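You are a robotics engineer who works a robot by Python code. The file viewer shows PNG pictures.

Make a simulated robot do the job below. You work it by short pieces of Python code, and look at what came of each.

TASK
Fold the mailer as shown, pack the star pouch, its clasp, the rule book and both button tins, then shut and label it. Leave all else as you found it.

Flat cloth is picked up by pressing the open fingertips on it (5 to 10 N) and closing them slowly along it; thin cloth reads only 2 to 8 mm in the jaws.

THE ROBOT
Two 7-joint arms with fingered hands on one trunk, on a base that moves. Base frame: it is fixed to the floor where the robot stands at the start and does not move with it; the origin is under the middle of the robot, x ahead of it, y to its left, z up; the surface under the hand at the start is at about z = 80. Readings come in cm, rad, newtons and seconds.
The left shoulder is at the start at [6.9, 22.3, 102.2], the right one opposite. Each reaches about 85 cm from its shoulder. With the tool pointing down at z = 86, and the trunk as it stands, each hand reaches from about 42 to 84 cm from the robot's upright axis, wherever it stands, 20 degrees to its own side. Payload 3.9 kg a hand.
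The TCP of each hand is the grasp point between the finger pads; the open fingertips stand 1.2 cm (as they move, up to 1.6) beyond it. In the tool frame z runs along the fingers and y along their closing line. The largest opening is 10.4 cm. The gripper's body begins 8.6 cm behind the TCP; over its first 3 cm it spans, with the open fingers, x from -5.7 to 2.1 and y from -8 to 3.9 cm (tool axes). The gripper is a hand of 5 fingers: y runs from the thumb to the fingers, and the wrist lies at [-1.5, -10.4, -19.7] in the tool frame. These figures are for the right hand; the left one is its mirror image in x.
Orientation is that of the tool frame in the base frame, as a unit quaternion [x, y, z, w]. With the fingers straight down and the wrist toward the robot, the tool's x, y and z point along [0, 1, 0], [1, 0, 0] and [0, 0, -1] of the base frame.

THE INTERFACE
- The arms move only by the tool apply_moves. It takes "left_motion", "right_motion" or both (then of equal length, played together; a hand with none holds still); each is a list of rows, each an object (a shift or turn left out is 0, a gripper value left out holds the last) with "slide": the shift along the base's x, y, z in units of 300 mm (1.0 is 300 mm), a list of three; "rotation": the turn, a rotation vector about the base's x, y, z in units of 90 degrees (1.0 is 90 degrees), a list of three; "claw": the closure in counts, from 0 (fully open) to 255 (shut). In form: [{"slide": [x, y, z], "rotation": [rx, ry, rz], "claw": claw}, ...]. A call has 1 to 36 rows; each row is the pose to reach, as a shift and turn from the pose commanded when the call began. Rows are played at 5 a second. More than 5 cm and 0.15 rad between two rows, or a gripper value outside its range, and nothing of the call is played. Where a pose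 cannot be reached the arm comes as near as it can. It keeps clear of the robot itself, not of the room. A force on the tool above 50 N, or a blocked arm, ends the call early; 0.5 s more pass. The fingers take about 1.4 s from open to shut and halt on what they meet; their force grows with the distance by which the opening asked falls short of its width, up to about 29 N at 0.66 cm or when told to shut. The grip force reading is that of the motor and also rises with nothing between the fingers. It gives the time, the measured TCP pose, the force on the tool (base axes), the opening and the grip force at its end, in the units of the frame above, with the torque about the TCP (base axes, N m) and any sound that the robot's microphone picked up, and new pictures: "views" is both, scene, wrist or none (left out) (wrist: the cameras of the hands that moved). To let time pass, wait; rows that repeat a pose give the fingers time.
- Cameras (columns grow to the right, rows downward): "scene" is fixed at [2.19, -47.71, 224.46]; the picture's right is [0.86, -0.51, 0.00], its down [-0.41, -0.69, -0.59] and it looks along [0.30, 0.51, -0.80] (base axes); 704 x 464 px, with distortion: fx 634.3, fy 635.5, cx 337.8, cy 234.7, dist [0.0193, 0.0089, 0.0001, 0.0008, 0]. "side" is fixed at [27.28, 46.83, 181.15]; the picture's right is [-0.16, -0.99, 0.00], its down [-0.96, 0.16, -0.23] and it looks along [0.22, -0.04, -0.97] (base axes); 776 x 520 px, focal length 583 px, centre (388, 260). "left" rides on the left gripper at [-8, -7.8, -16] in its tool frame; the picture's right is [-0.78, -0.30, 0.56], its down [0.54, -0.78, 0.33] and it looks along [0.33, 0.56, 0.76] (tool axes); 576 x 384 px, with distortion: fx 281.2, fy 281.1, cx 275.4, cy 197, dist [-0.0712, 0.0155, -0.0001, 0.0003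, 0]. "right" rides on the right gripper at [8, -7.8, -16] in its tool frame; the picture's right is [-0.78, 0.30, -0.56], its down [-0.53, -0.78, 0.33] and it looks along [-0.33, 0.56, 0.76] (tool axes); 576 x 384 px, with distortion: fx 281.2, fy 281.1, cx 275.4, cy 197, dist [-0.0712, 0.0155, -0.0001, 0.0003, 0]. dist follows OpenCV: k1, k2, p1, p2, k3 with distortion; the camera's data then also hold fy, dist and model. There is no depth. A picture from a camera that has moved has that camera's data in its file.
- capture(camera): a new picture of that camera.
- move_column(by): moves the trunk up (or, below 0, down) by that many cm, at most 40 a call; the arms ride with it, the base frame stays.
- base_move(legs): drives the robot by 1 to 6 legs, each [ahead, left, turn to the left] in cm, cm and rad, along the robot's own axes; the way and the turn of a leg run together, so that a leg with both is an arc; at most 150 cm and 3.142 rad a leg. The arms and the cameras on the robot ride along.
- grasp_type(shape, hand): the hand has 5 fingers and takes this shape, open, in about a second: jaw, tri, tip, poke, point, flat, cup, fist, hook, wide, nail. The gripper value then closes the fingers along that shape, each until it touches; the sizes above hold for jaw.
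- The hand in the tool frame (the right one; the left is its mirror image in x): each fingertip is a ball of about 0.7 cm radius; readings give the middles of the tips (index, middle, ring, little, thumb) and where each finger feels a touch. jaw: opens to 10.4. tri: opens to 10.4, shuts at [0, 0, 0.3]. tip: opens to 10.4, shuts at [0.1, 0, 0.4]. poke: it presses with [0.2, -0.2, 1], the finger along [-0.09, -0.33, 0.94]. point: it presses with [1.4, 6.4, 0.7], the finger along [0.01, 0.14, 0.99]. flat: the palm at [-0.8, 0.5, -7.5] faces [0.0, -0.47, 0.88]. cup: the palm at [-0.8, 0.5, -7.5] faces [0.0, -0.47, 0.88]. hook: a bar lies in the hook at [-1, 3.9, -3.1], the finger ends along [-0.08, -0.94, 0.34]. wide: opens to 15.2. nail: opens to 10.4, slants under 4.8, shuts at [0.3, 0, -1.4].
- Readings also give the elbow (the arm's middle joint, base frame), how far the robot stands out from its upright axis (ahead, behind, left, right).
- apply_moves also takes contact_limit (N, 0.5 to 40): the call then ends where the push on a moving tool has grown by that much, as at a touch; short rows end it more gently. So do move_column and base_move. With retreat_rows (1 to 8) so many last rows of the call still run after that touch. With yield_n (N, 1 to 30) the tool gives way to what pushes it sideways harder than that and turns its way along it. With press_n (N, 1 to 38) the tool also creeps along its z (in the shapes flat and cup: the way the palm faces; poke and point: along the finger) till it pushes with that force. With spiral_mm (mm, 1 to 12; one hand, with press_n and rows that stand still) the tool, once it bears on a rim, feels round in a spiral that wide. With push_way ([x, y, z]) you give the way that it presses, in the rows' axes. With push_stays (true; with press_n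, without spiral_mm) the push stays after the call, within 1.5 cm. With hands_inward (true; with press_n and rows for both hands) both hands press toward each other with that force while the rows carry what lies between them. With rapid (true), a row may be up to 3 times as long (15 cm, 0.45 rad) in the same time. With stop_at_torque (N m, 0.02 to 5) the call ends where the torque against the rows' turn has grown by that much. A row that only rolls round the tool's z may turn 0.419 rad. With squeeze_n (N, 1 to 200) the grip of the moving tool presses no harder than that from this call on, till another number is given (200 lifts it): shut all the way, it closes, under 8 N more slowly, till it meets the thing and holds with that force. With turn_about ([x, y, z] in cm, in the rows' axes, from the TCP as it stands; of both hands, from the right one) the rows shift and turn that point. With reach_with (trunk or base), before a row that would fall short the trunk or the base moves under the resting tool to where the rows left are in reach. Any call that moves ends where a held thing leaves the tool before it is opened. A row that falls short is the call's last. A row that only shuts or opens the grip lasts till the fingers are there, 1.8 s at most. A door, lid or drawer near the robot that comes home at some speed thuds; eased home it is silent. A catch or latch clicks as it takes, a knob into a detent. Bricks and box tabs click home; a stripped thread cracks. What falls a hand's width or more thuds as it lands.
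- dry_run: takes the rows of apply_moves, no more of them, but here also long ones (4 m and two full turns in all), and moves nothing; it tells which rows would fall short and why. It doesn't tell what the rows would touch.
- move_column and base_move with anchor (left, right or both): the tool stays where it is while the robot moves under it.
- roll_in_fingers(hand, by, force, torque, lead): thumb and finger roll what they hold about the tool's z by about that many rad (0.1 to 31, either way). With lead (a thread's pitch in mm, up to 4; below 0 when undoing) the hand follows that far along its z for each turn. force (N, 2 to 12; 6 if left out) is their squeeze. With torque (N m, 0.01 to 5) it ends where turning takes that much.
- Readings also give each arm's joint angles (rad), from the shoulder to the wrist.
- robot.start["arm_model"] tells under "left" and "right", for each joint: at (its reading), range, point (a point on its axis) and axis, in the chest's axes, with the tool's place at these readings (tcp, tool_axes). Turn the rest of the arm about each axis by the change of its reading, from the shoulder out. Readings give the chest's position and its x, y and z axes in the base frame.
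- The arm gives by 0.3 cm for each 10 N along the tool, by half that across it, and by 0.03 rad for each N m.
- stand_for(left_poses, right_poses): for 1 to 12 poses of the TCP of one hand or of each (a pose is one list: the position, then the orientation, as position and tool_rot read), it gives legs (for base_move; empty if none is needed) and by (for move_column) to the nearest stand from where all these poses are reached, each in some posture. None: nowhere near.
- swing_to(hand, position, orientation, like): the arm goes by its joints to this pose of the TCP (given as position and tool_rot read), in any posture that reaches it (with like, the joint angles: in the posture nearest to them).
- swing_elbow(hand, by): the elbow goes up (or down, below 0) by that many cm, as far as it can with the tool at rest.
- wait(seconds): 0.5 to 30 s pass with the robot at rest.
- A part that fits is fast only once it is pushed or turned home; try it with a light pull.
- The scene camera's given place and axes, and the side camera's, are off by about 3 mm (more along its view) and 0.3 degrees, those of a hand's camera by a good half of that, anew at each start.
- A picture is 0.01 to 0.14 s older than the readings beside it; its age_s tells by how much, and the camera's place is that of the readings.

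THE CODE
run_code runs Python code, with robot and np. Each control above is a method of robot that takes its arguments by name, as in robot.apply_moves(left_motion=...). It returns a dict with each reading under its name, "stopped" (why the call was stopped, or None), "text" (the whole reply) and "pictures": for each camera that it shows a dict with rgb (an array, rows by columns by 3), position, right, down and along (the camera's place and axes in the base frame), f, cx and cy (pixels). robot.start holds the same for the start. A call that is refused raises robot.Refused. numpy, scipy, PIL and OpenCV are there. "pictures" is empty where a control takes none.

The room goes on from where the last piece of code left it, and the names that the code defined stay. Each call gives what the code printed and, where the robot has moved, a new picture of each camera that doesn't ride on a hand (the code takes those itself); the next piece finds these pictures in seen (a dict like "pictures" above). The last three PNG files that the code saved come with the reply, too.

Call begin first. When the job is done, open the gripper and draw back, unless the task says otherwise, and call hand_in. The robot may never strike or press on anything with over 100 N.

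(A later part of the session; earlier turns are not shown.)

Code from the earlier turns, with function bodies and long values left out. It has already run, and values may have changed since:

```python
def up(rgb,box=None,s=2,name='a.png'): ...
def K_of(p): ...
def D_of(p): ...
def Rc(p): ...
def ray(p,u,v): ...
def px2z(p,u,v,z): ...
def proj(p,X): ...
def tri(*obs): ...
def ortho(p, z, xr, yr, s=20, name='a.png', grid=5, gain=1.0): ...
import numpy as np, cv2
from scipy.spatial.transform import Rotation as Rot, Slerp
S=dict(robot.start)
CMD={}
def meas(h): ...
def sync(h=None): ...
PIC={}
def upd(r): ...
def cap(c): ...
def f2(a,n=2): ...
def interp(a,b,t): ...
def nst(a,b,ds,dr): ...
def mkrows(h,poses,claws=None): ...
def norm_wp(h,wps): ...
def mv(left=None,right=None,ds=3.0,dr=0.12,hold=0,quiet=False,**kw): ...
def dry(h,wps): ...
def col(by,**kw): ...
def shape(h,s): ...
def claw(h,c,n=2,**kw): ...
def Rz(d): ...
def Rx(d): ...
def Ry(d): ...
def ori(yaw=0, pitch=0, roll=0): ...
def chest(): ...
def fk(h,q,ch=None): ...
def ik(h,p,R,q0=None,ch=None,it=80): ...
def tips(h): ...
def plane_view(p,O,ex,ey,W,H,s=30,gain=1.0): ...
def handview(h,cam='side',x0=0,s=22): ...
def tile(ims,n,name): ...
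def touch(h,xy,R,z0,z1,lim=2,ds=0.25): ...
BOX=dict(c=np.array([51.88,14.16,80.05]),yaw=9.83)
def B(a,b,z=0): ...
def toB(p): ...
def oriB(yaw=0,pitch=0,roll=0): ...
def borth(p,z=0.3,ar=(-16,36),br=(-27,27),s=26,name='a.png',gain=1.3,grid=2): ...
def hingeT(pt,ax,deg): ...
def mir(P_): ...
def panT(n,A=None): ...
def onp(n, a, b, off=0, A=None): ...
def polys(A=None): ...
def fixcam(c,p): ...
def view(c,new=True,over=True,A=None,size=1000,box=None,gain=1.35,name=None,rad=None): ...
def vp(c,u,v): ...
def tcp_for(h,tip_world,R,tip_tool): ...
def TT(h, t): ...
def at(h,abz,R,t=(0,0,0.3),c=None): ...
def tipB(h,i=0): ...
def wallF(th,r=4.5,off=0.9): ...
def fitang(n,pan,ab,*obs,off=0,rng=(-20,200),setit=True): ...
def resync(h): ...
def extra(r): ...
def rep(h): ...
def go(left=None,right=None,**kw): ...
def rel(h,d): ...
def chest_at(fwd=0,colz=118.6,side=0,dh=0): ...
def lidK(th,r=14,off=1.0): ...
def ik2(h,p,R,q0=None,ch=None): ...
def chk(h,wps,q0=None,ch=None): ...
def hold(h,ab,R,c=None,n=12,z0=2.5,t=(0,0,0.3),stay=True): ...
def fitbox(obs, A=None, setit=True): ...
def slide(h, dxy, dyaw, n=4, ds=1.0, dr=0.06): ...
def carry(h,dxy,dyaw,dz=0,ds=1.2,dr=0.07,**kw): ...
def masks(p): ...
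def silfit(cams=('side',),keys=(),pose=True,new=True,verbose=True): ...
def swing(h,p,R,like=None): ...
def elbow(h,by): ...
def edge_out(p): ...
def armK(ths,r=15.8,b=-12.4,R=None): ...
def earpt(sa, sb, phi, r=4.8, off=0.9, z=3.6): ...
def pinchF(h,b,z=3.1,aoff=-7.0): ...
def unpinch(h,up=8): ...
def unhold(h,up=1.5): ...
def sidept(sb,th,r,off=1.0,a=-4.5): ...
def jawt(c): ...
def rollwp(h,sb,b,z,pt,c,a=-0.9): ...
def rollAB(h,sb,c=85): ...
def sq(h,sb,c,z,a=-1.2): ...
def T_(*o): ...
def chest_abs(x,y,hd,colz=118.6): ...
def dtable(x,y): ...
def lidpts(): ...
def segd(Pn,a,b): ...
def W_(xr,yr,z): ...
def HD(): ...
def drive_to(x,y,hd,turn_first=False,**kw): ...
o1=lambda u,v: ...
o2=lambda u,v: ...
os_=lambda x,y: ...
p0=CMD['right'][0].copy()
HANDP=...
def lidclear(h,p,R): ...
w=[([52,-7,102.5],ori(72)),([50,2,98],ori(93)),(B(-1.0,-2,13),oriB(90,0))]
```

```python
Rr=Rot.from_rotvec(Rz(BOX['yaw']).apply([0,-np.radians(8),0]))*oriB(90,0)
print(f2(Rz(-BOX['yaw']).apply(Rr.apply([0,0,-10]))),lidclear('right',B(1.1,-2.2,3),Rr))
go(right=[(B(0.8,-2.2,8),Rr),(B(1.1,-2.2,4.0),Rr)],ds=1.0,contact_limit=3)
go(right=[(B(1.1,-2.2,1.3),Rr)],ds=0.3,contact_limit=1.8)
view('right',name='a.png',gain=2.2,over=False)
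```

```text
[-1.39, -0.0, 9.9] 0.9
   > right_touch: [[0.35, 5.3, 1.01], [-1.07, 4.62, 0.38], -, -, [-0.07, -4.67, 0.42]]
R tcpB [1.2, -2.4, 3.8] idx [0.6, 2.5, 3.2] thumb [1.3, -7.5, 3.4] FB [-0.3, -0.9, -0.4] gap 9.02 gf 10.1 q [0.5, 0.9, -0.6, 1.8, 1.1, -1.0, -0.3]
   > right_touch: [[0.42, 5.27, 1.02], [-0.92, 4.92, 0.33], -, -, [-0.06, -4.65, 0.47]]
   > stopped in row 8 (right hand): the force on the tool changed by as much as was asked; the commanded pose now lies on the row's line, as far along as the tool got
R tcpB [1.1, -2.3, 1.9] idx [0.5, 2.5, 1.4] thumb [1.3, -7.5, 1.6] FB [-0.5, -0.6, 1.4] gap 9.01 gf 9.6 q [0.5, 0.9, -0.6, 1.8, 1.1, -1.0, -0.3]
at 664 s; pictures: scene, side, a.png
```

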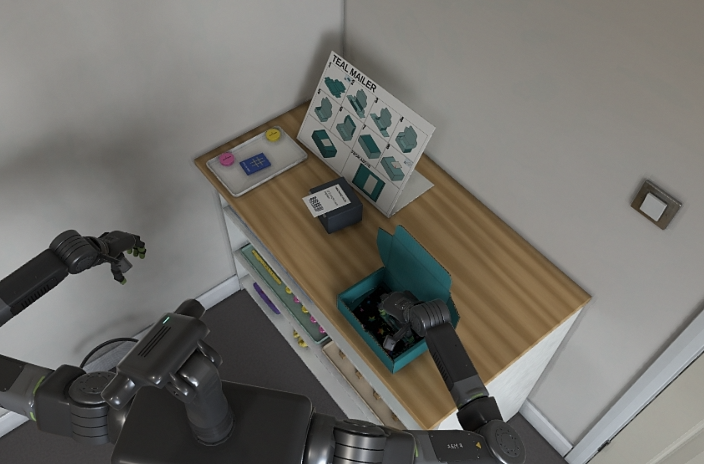

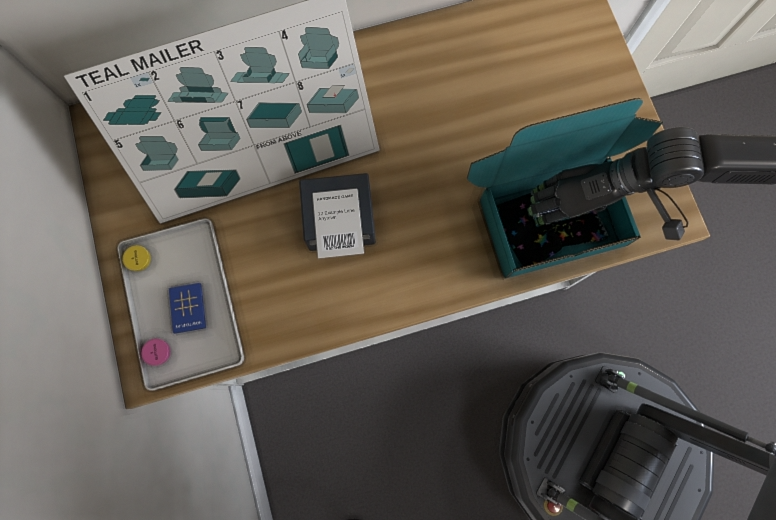

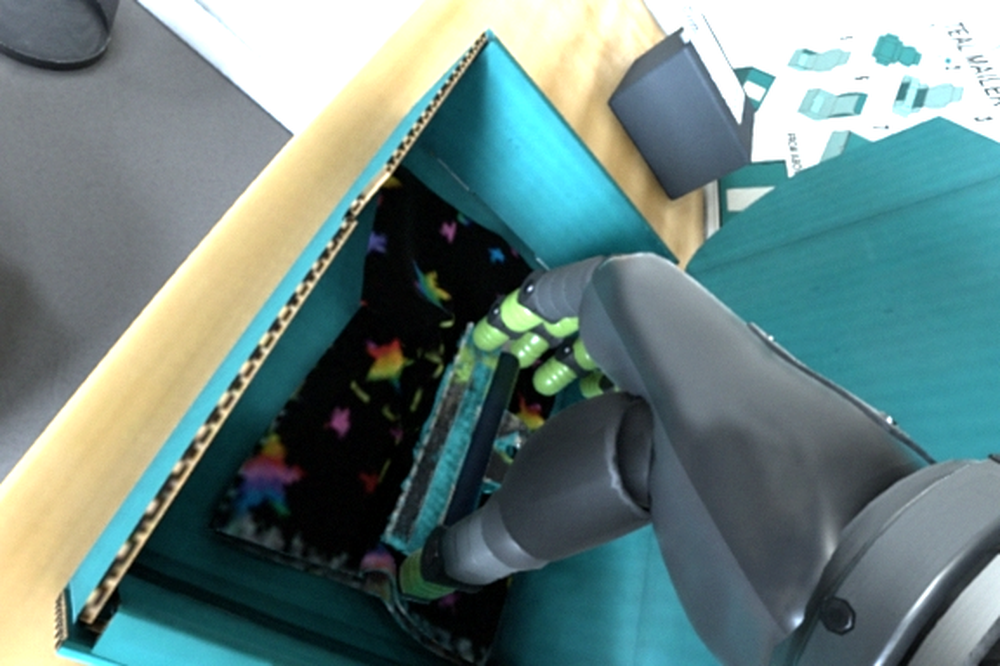

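```python
mv(right=[(None,None,c) for c in (100,90,80,72,68,68)])
go(right=[(B(1.0,-2.0,5),None),(B(-0.5,-2,13),None)],ds=1.0)
view('right',name='a.png',gain=2.2,over=False)
go(right=[(B(-5,-12,15),oriB(75,0)),(B(-6,-22,15),oriB(45,0))])
shape('right','jaw'); mv(right=[(None,None,150)]*2,squeeze_n=200)
silfit(('side','scene'),keys=('D','DR','DL','T'))
view('side',False,name='b.png',size=800,gain=1.8)
```

```text
> left_mean force: [0.0, -0.07, 0.01]
   > right_mean force: [0.09, -0.05, 0.25]
R tcpB [1.1, -2.3, 1.9] idx [0.6, 3.5, 1.5] thumb [1.2, -8.6, 2.0] FB [-0.3, 0.3, 0.4] gap 10.82 gf 0.0 q [0.5, 0.9, -0.6, 1.8, 1.1, -1.0, -0.3]
R tcpB [-0.3, -2.0, 13.0] idx [-0.9, 3.9, 12.6] thumb [-0.3, -8.2, 13.1] FB [-0.3, 0.1, 0.8] gap 10.82 gf 0.1 q [0.7, 1.0, -0.6, 2.0, 1.2, -1.2, -0.2]
   > right hand out of reach, approached as far as the arm can: row 9 (row 9: joint 4 at its end (1 is at the shoulder); short by 1.1 cm and 0.052 rad)
  !! right off by 0.94 0.043
R tcpB [-5.9, -21.1, 15.1] idx [-2.3, -16.4, 14.8] thumb [-10.1, -25.7, 15.1] FB [0.1, -0.2, -0.4] gap 10.82 gf 0.0 q [0.4, 2.0, -0.8, 2.5, 0.8, -0.6, 1.1]
   > left_mean force: [0.18, 0.04, 0.16]
   > right_mean force: [0.1, 0.02, 0.12]
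R tcpB [-5.9, -21.0, 15.1] idx [-4.4, -18.5, 14.8] thumb [-7.9, -23.1, 14.8] FB [0.4, -0.0, 0.4] gap 4.23 gf 0.0 q [0.4, 2.0, -0.8, 2.5, 0.8, -0.6, 1.1]
fit c [52.53, 12.81, 80.05] yaw 6.0 {'D': -4.1, 'DR': 12.1, 'DL': -1.0, 'T': 2.0} moved [-0.03, -0.05, 0.0] 0.1
at 680 s; pictures: scene, side, a.png, b.png
```

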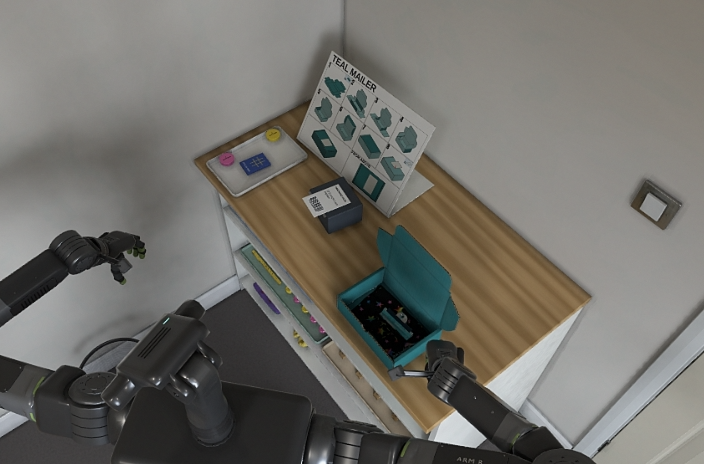

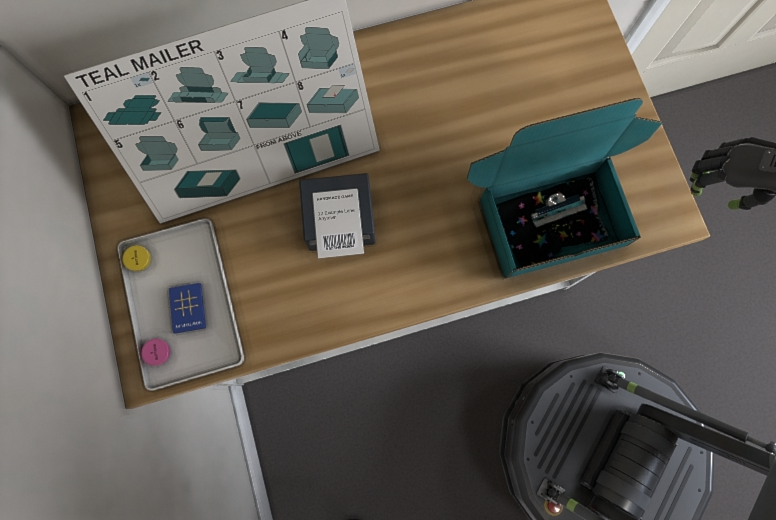

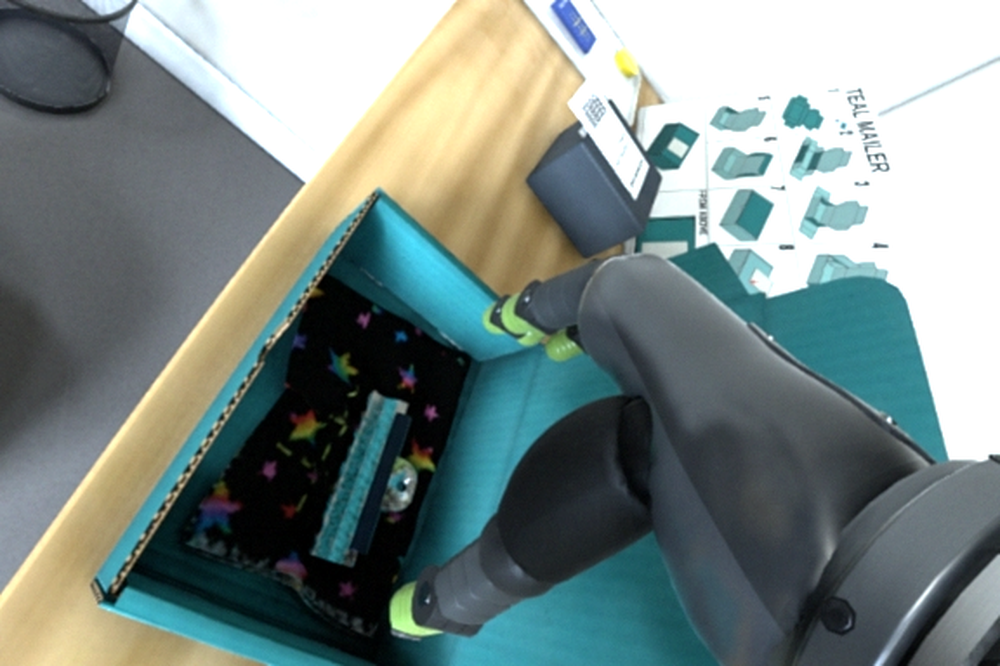

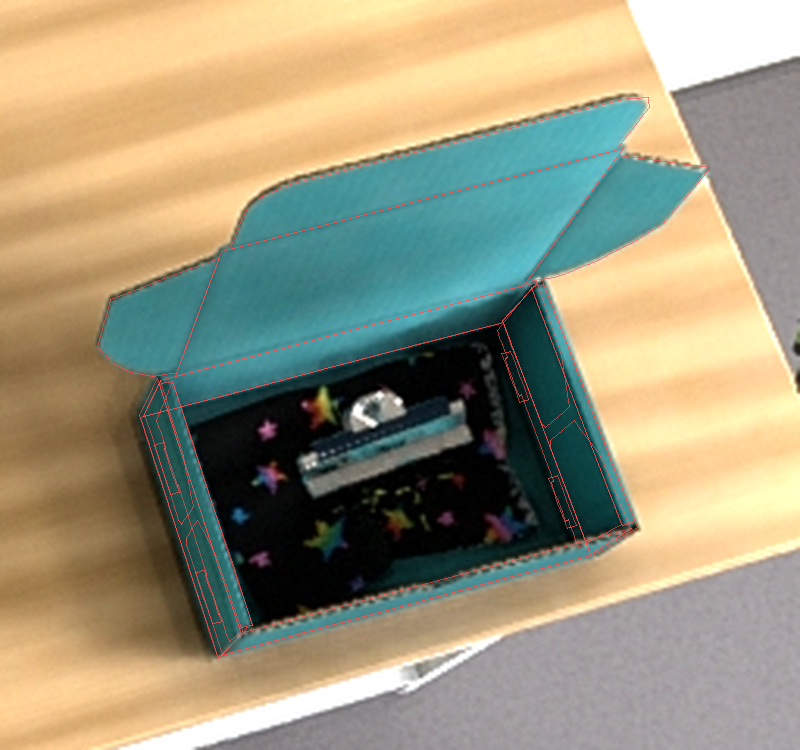

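```python
print('bin',[f2(px2z(*vp('right',u,v),0.5),0) for u,v in [(112,75),(70,112),(30,10),(85,30),(10,90)]])
p=PIC['side']
print('skirting foot',[f2(px2z(p,u,v,0),1) for u,v in [(246,400),(270,518)]],'top',[f2(px2z(p,u,v,8),1) for u,v in [(233,390),(261,518)]])
print('table left edge',[f2(px2z(p,u,v,80.05),1) for u,v in [(126,407),(70,108)]])
pc=PIC['scene']; print('scene skirting foot',[f2(px2z(pc,u,v,0),1) for u,v in [(240,290),(205,310),(60,402),(2,436)]])
print(S['stands out'],S['left_elbow']); rep('left')
up(np.clip(PIC['scene']['rgb']*1.3,0,255).astype(np.uint8),(0,100,350,464),3,'a.png')
```

```text
bin [[-9.0, 73.0, 0.0], [-6.0, 59.0, 0.0], [-26.0, 71.0, 0.0], [-19.0, 76.0, 0.0], [-14.0, 55.0, 0.0]]
skirting foot [[32.9, 89.4, 0.0], [-1.2, 86.0, 0.0]] top [[36.1, 90.9, 8.0], [0.4, 86.7, 8.0]]
table left edge [[32.5, 90.6, 80.0], [89.4, 97.8, 80.1]]
scene skirting foot [[36.7, 91.2, -0.0], [20.5, 89.8, 0.0], [-40.5, 81.1, 0.0], [-61.5, 79.0, 0.0]]
[49.7, 36.6, 61.6, 60.5] [-35.02, 31.81, 118.3]
L tcpB [-46.5, 41.5, 17.2] idx [-42.8, 43.2, 16.8] thumb [-49.6, 39.3, 17.0] FB [0.1, -0.5, 1.0] gap 6.32 gf 0.1 q [1.1, 1.5, -1.1, 2.0, 1.3, -0.9, 0.5]
at 680 s; pictures: a.png
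```

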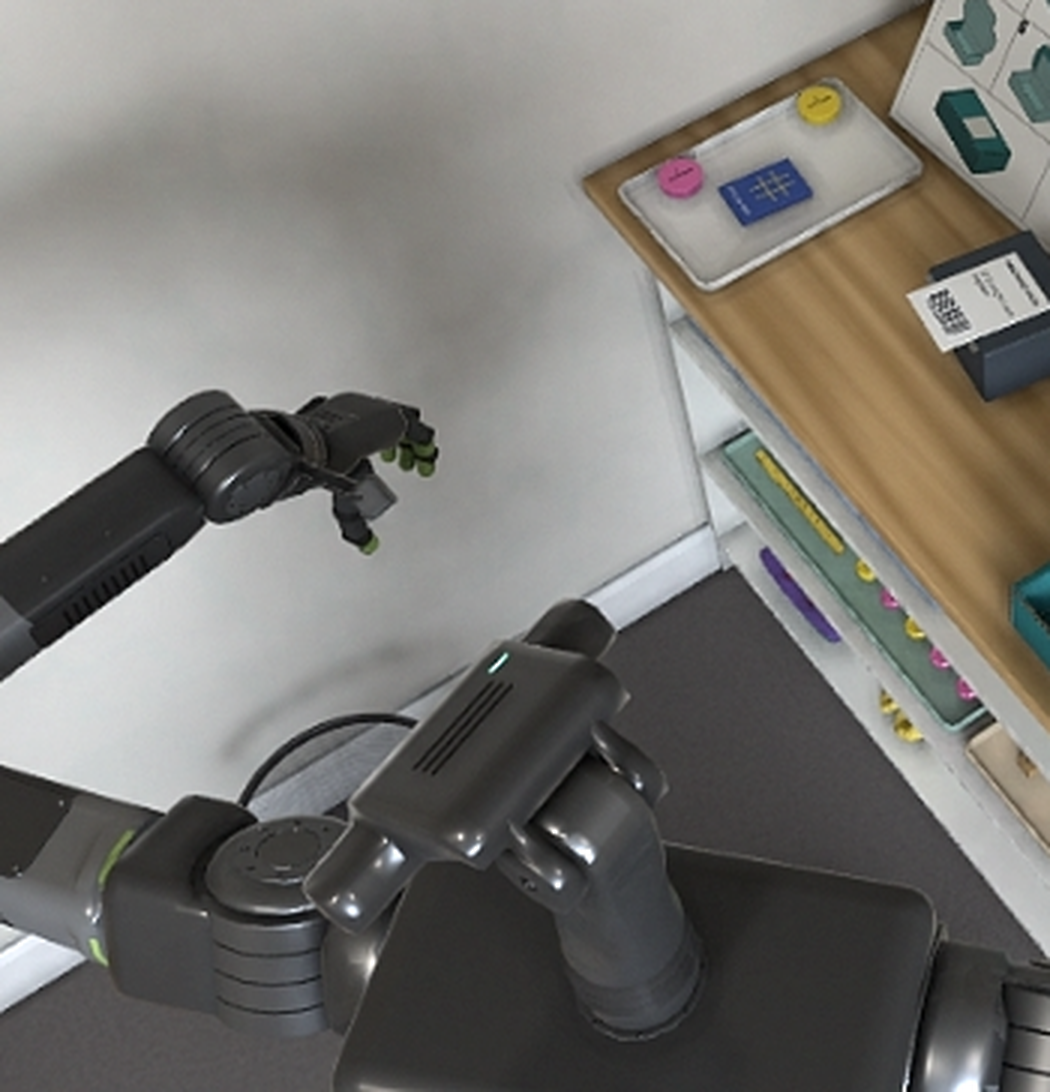

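```python
go(left=[(W_(44,20,97),ori(HD()-5))],right=[(W_(33,-38,96),ori(HD()-5))])
print(S['stands out'],S['left_elbow'],S['right_elbow'])
x0,y0,h0=S['robot x, y, heading']
drive_to(x0-5,y0,0.13,turn_first=False)
print(S['left_position'],S['right_position'],S['stands out'])
```

```text
L tcpB [-32.6, 29.4, 16.7] idx [-29.1, 31.3, 16.3] thumb [-35.6, 27.0, 16.5] FB [0.1, -0.0, 0.3] gap 6.32 gf 0.1 q [1.2, 1.0, -1.1, 2.2, 0.9, -1.4, 1.0]
R tcpB [-1.0, -20.3, 15.9] idx [1.0, -18.1, 15.6] thumb [-3.3, -22.1, 15.6] FB [-0.0, -0.1, -0.4] gap 4.23 gf 0.0 q [0.4, 1.9, -0.7, 2.4, 0.9, -0.7, 1.1]
[51.5, 36.6, 55.7, 61.3] [-20.88, 38.87, 111.44] [43.76, -43.33, 128.32]
base [-1.96, -8.09, 0.127]
[39.5, 17.26, 96.85] [36.13, -41.55, 95.93] [51.5, 36.6, 55.7, 61.3]
at 686 s; pictures: scene, side
```

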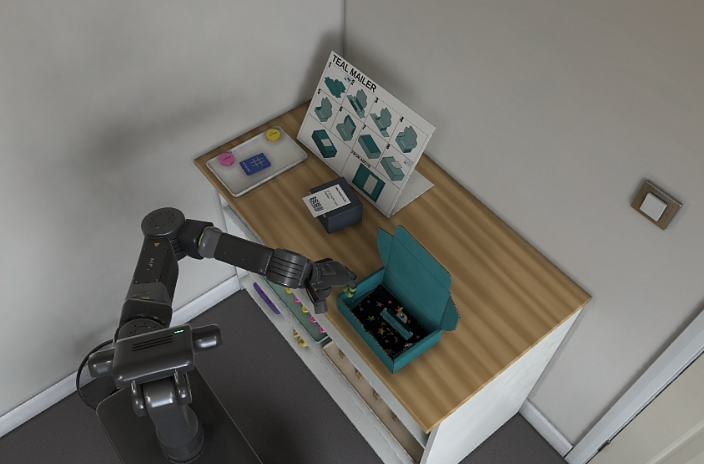

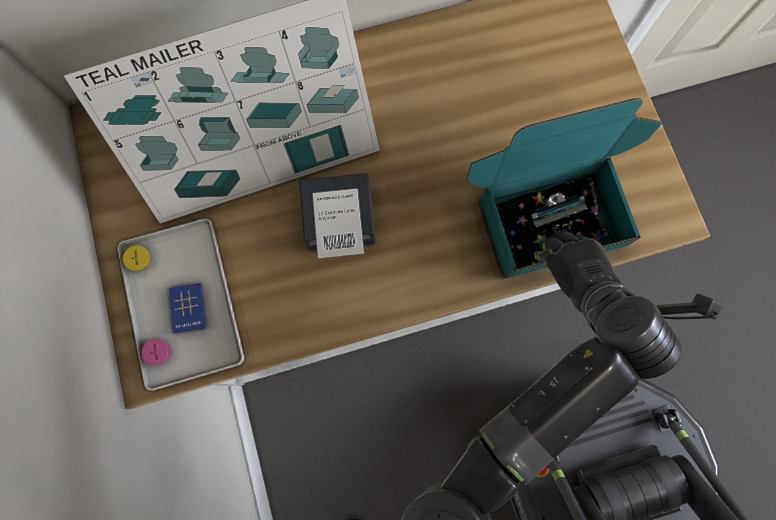

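```python
drive_to(7,23.5,0.127)
print(S['left_position'],S['right_position'],S['left_elbow'])
PA=cap('left')
ps=cap('side'); pc=fixcam('scene',cap('scene'))
go(left=[([46,62,97],ori(7,0)),([47,74,93],ori(7,0))],ds=2); print(S['left_elbow'])
PB=cap('left'); up(np.clip(PB['rgb']*1.3,0,255).astype(np.uint8),None,2,'b.png')
up(np.clip(PA['rgb']*1.3,0,255).astype(np.uint8),None,2,'a.png')
```

```text
base [7.14, 23.02, 0.127]
[48.77, 48.74, 96.54] [45.15, -10.0, 96.03] [20.65, 73.99, 111.35]
L tcpB [0.7, 61.1, 13.1] idx [4.7, 60.6, 12.7] thumb [-3.1, 61.0, 12.8] FB [0.0, 0.3, -0.3] gap 6.32 gf 0.2 q [1.0, 1.5, -1.1, 1.8, 1.2, -0.8, 0.5]
[6.59, 78.39, 116.55]
at 692 s; pictures: scene, side, b.png, a.png
```

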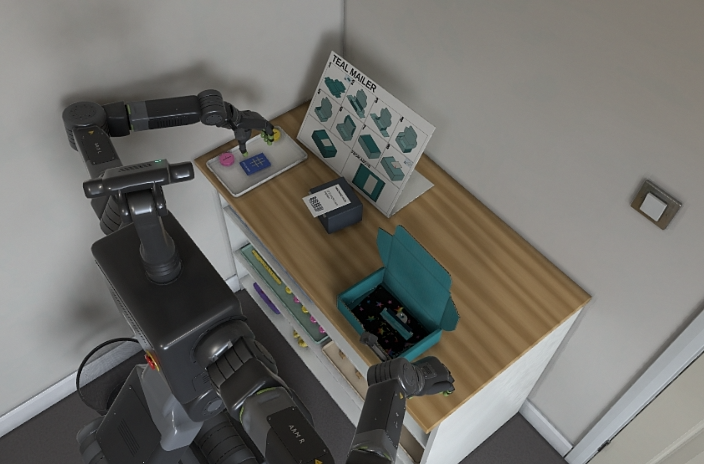

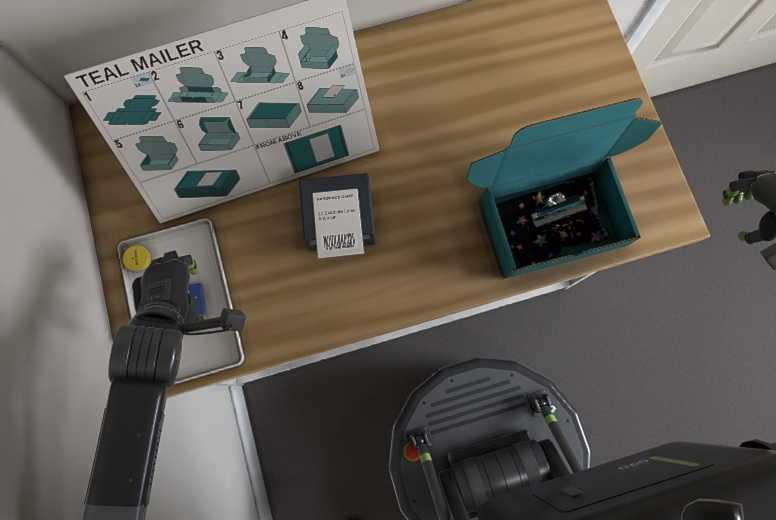

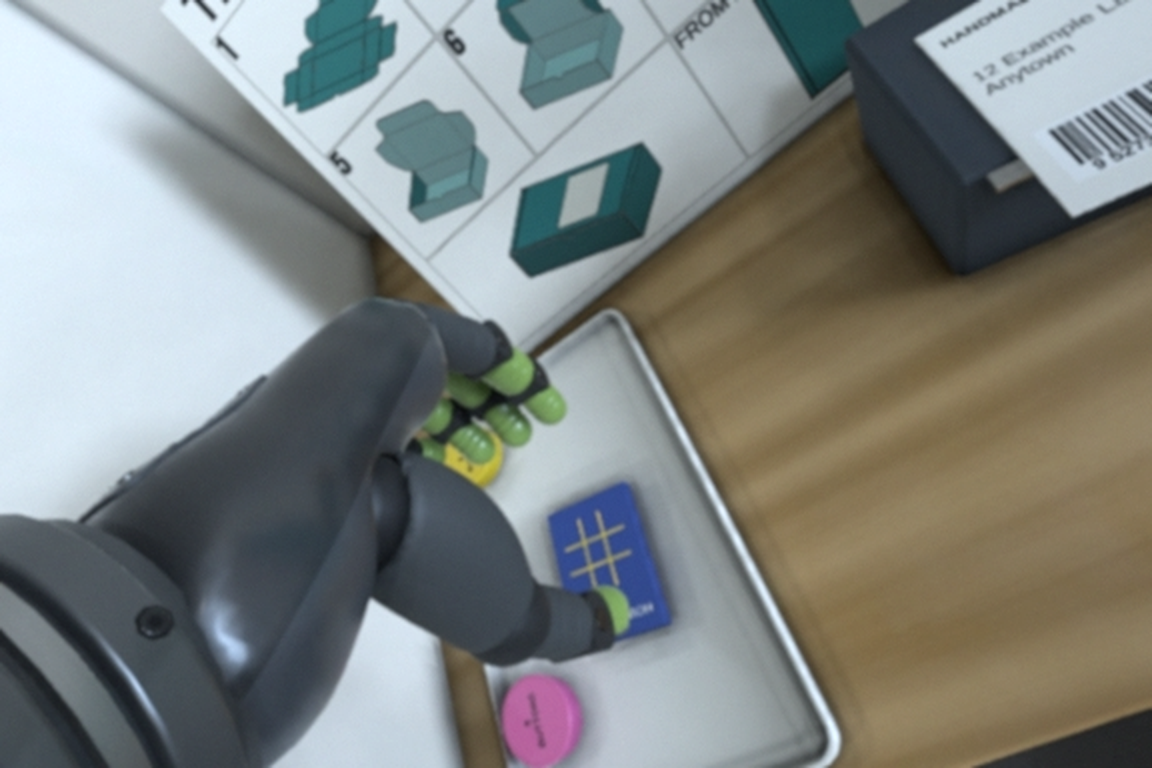

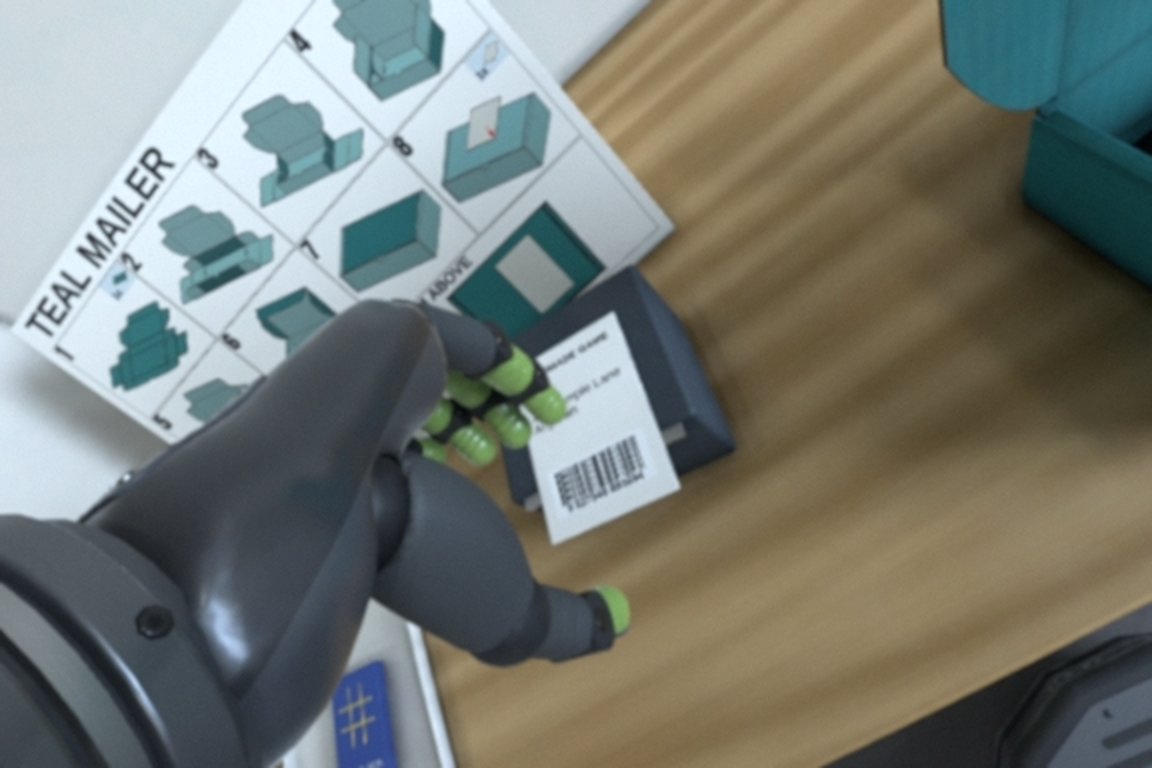

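```python
ortho(ps,81.2,(34,64),(70,94),30,'a.png')
ortho(pc,81.2,(34,64),(70,94),30,'b.png')
ortho(PB,81.2,(34,64),(70,94),30,'c.png')
```

```text
at 692 s; pictures: a.png, b.png, c.png
```

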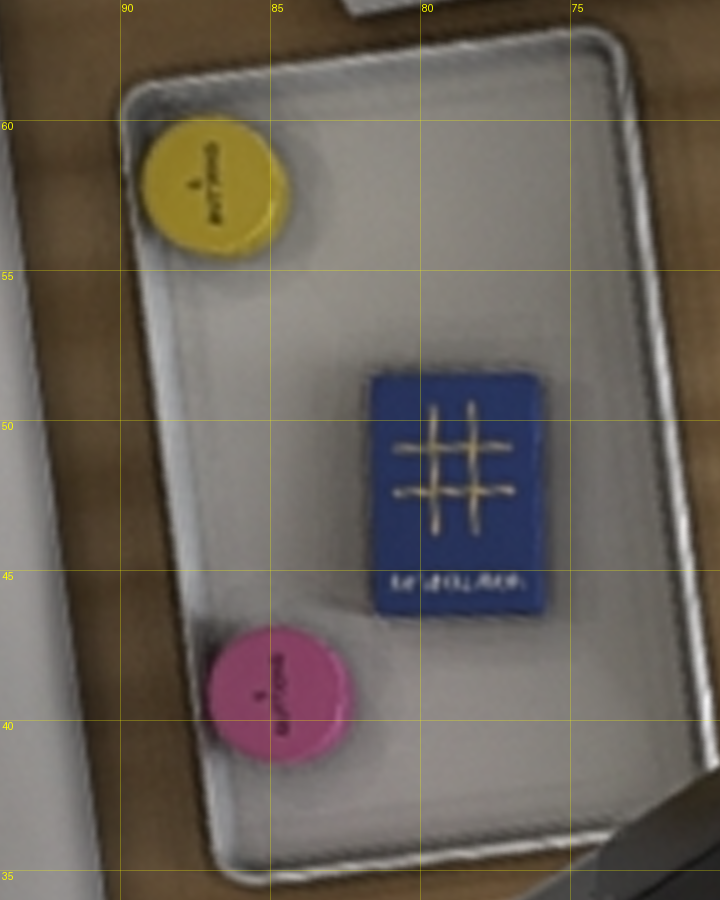

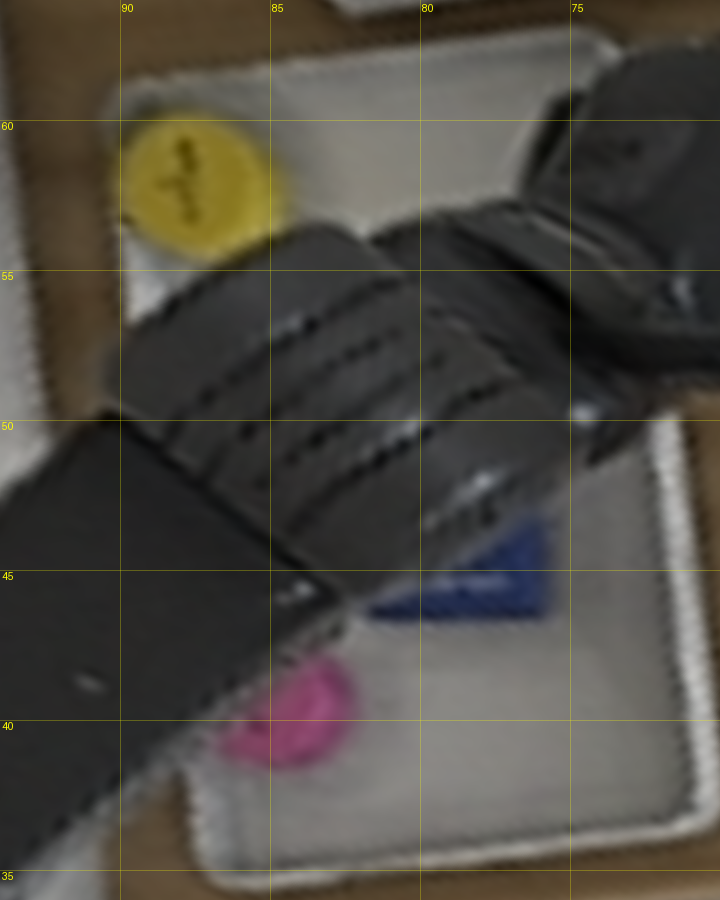

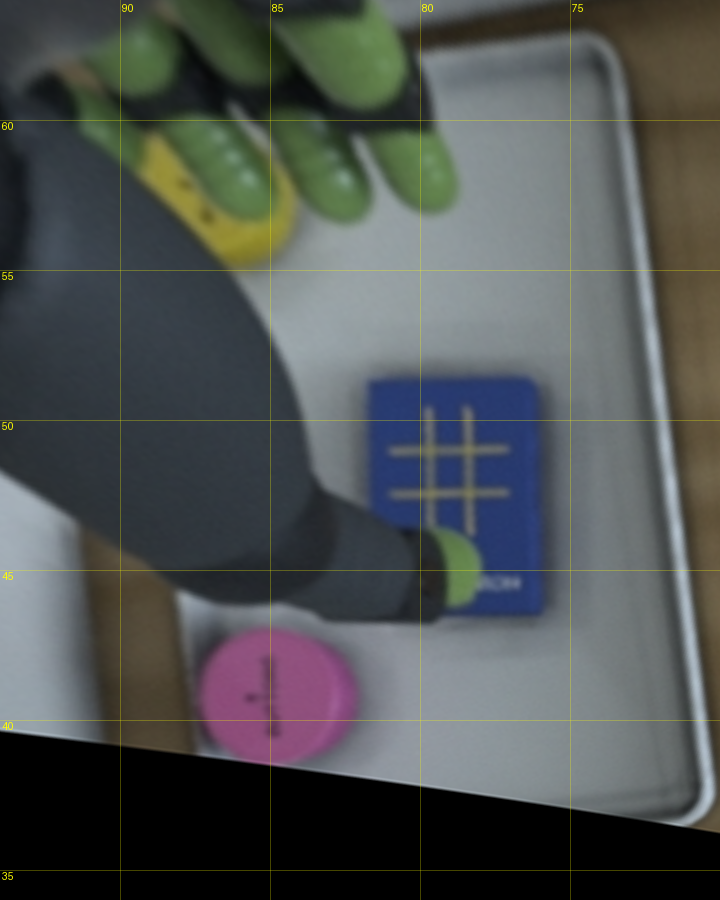

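```python
go(left=[([47.5,77.3,90],ori(0.5),15),([47.5,77.3,83.8],None)],ds=1.5,hold=1)
print(S['left_elbow'],f2(tips('left'),1))
p=cap('left'); ortho(p,81.3,(38,58),(70,90),35,'a.png')
go(left=[([47.5,77.3,81.0],None)],ds=0.3,contact_limit=2.0)
print(S['left_position'],f2(tips('left'),1))
p=cap('left'); up(np.clip(p['rgb']*1.3,0,255).astype(np.uint8),(180,120,420,384),3.5,'b.png')
```

```text
L tcpB [1.8, 64.8, 3.8] idx [7.4, 63.6, 3.5] thumb [-3.9, 65.3, 3.6] FB [0.3, 0.9, 0.4] gap 9.4 gf 0.1 q [0.9, 1.4, -1.2, 1.6, 1.4, -0.6, 0.1]
[8.81, 77.97, 114.1] [[53.2, 76.8, 83.5], [53.1, 78.7, 83.4], [53.1, 80.2, 83.7], [53.0, 81.8, 85.7], [41.8, 77.3, 83.6]]
   > stopped in row 10 (left hand): the force on the tool changed by as much as was asked; the commanded pose now lies on the row's line, as far along as the tool got
L tcpB [1.7, 64.9, 1.5] idx [7.3, 63.8, 1.1] thumb [-4.0, 65.4, 1.2] FB [-0.2, 0.2, 0.3] gap 9.4 gf 0.0 q [0.9, 1.4, -1.2, 1.5, 1.4, -0.5, 0.1]
[47.37, 77.54, 81.54] [[53.0, 77.0, 81.2], [52.9, 78.8, 81.1], [53.0, 80.3, 81.4], [52.8, 82.0, 83.3], [41.7, 77.5, 81.3]]
at 696 s; pictures: scene, side, a.png, b.png
```

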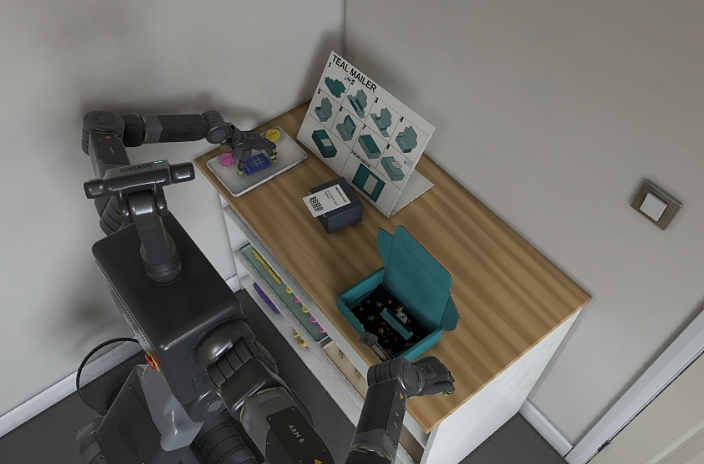

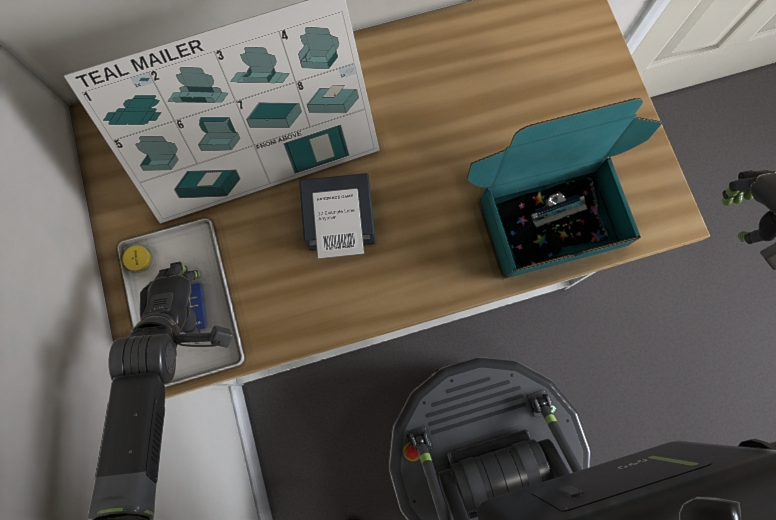

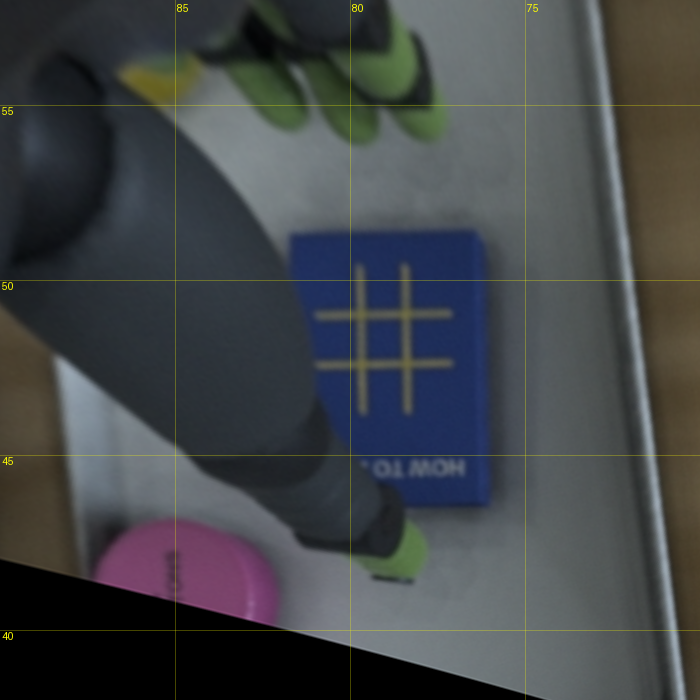

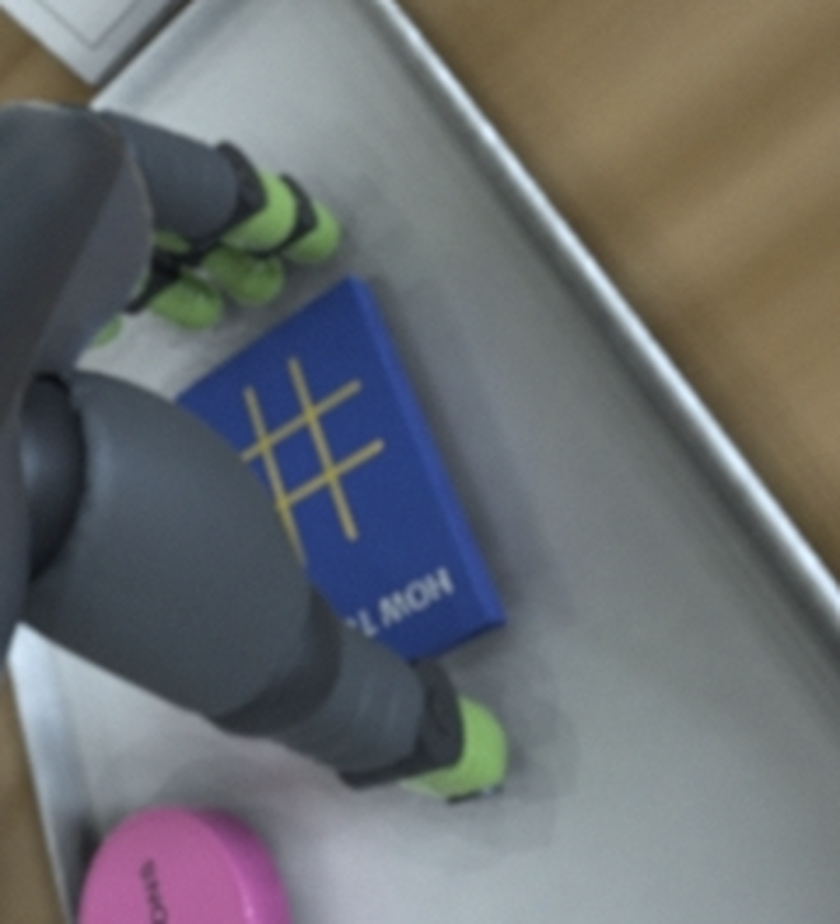

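```python
mv(left=[(None,None,c) for c in np.linspace(25,90,7)]+[(None,None,90)]*3,squeeze_n=8)
p0=CMD['left'][0].copy()
go(left=[(p0+[0,0,1.5],None),(p0+[0,0,5],None)],ds=0.7,hold=2)
p=cap('left'); up(np.clip(p['rgb']*1.3,0,255).astype(np.uint8),(180,120,420,384),3.5,'b.png')
```

```text
> left_mean force: [0.28, 0.14, 0.48]
   > left_touch: [[-0.61, 4.17, 0.35], [1.01, 4.35, 0.62], [2.74, 4.2, 0.43], -, [0.01, -3.76, 0.44]]
   > right_mean force: [-0.1, -0.09, 0.01]
L tcpB [1.7, 64.9, 1.5] idx [6.2, 63.9, 1.1] thumb [-2.7, 65.3, 1.1] FB [0.6, -0.2, -0.5] gap 8.02 gf 8.3 q [0.9, 1.4, -1.2, 1.5, 1.4, -0.5, 0.1]
   > left_mean force: [0.24, -0.14, -0.49]
   > left_touch: [[-0.56, 4.13, 0.39], [1.15, 4.23, 0.46], -, -, [-0.01, -3.79, 0.34]]
   > right_mean force: [-0.04, 0.24, -0.03]
L tcpB [1.7, 64.8, 6.5] idx [6.3, 63.9, 6.1] thumb [-2.6, 65.3, 6.2] FB [0.1, -0.1, 0.0] gap 7.79 gf 7.8 q [0.9, 1.4, -1.2, 1.6, 1.4, -0.7, 0.1]
at 701 s; pictures: scene, side, b.png
```

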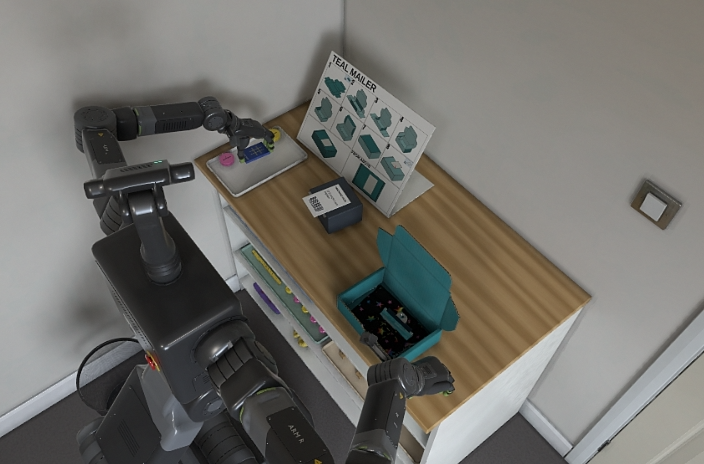

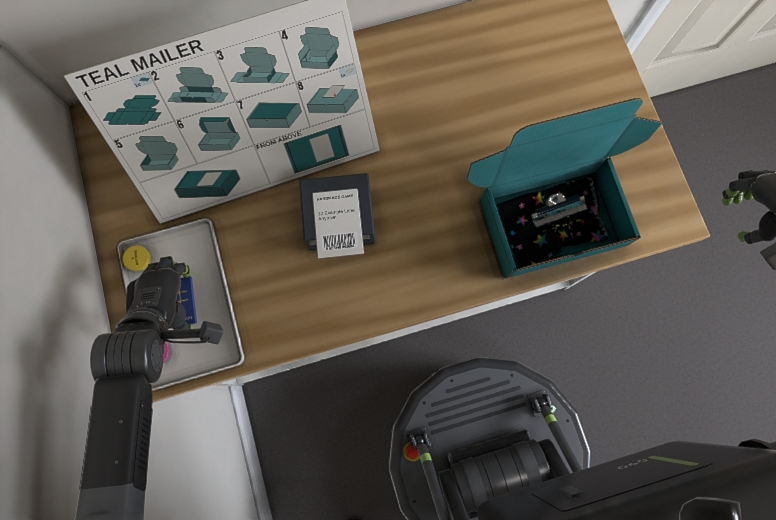

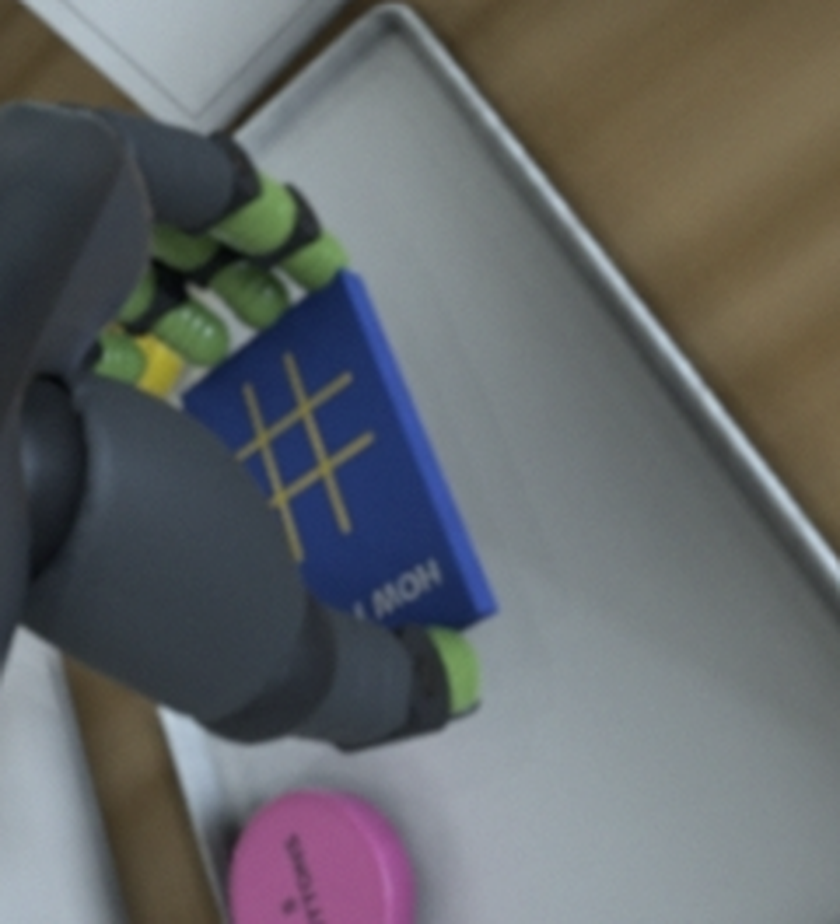

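```python
def lean(R,da=0,db=0):
    # leans the wrist toward +a / +b by so many degrees
    return Rot.from_rotvec(Rz(BOX['yaw']).apply(np.radians([-db,da,0.])))*R
Rb=lean(oriB(0,0),0,-7); print(f2(Rz(-BOX['yaw']).apply(Rb.apply([0,0,-10]))))
go(left=[([46.5,73,95],ori(2)),([46,45,96],ori(4)),(B(-3,12,14),oriB(0,0)),(B(-0.4,4.5,10),Rb)],ds=2,hold=1)
print(lidclear('left',B(-0.4,4.5,10),Rb),lidclear('left',B(-0.4,4.5,2.5),Rb))
view('left',name='a.png',gain=2.2); view('side',name='b.png',size=800,gain=1.8)
```

```text
[0.0, -1.22, 9.93]
   > left_touch: [[-0.69, 4.27, 0.44], [1.13, 4.24, 0.57], -, -, [0.01, -3.81, 0.36]]
   > left_mean force: [-0.14, 0.5, 0.26]
   > left_touch: [[-0.73, 4.21, 0.41], [1.13, 4.2, 0.56], -, -, [-0.06, -3.84, 0.4]]
   > right_mean force: [0.2, 0.55, -0.32]
L tcpB [-0.1, 4.4, 10.2] idx [4.6, 3.8, 9.8] thumb [-4.5, 4.5, 9.9] FB [-0.3, -0.1, 0.4] gap 7.81 gf 8.5 q [1.3, -0.1, -1.5, 1.6, 0.6, -1.7, 1.5]
0.6 0.5
at 709 s; pictures: scene, side, a.png, b.png
```

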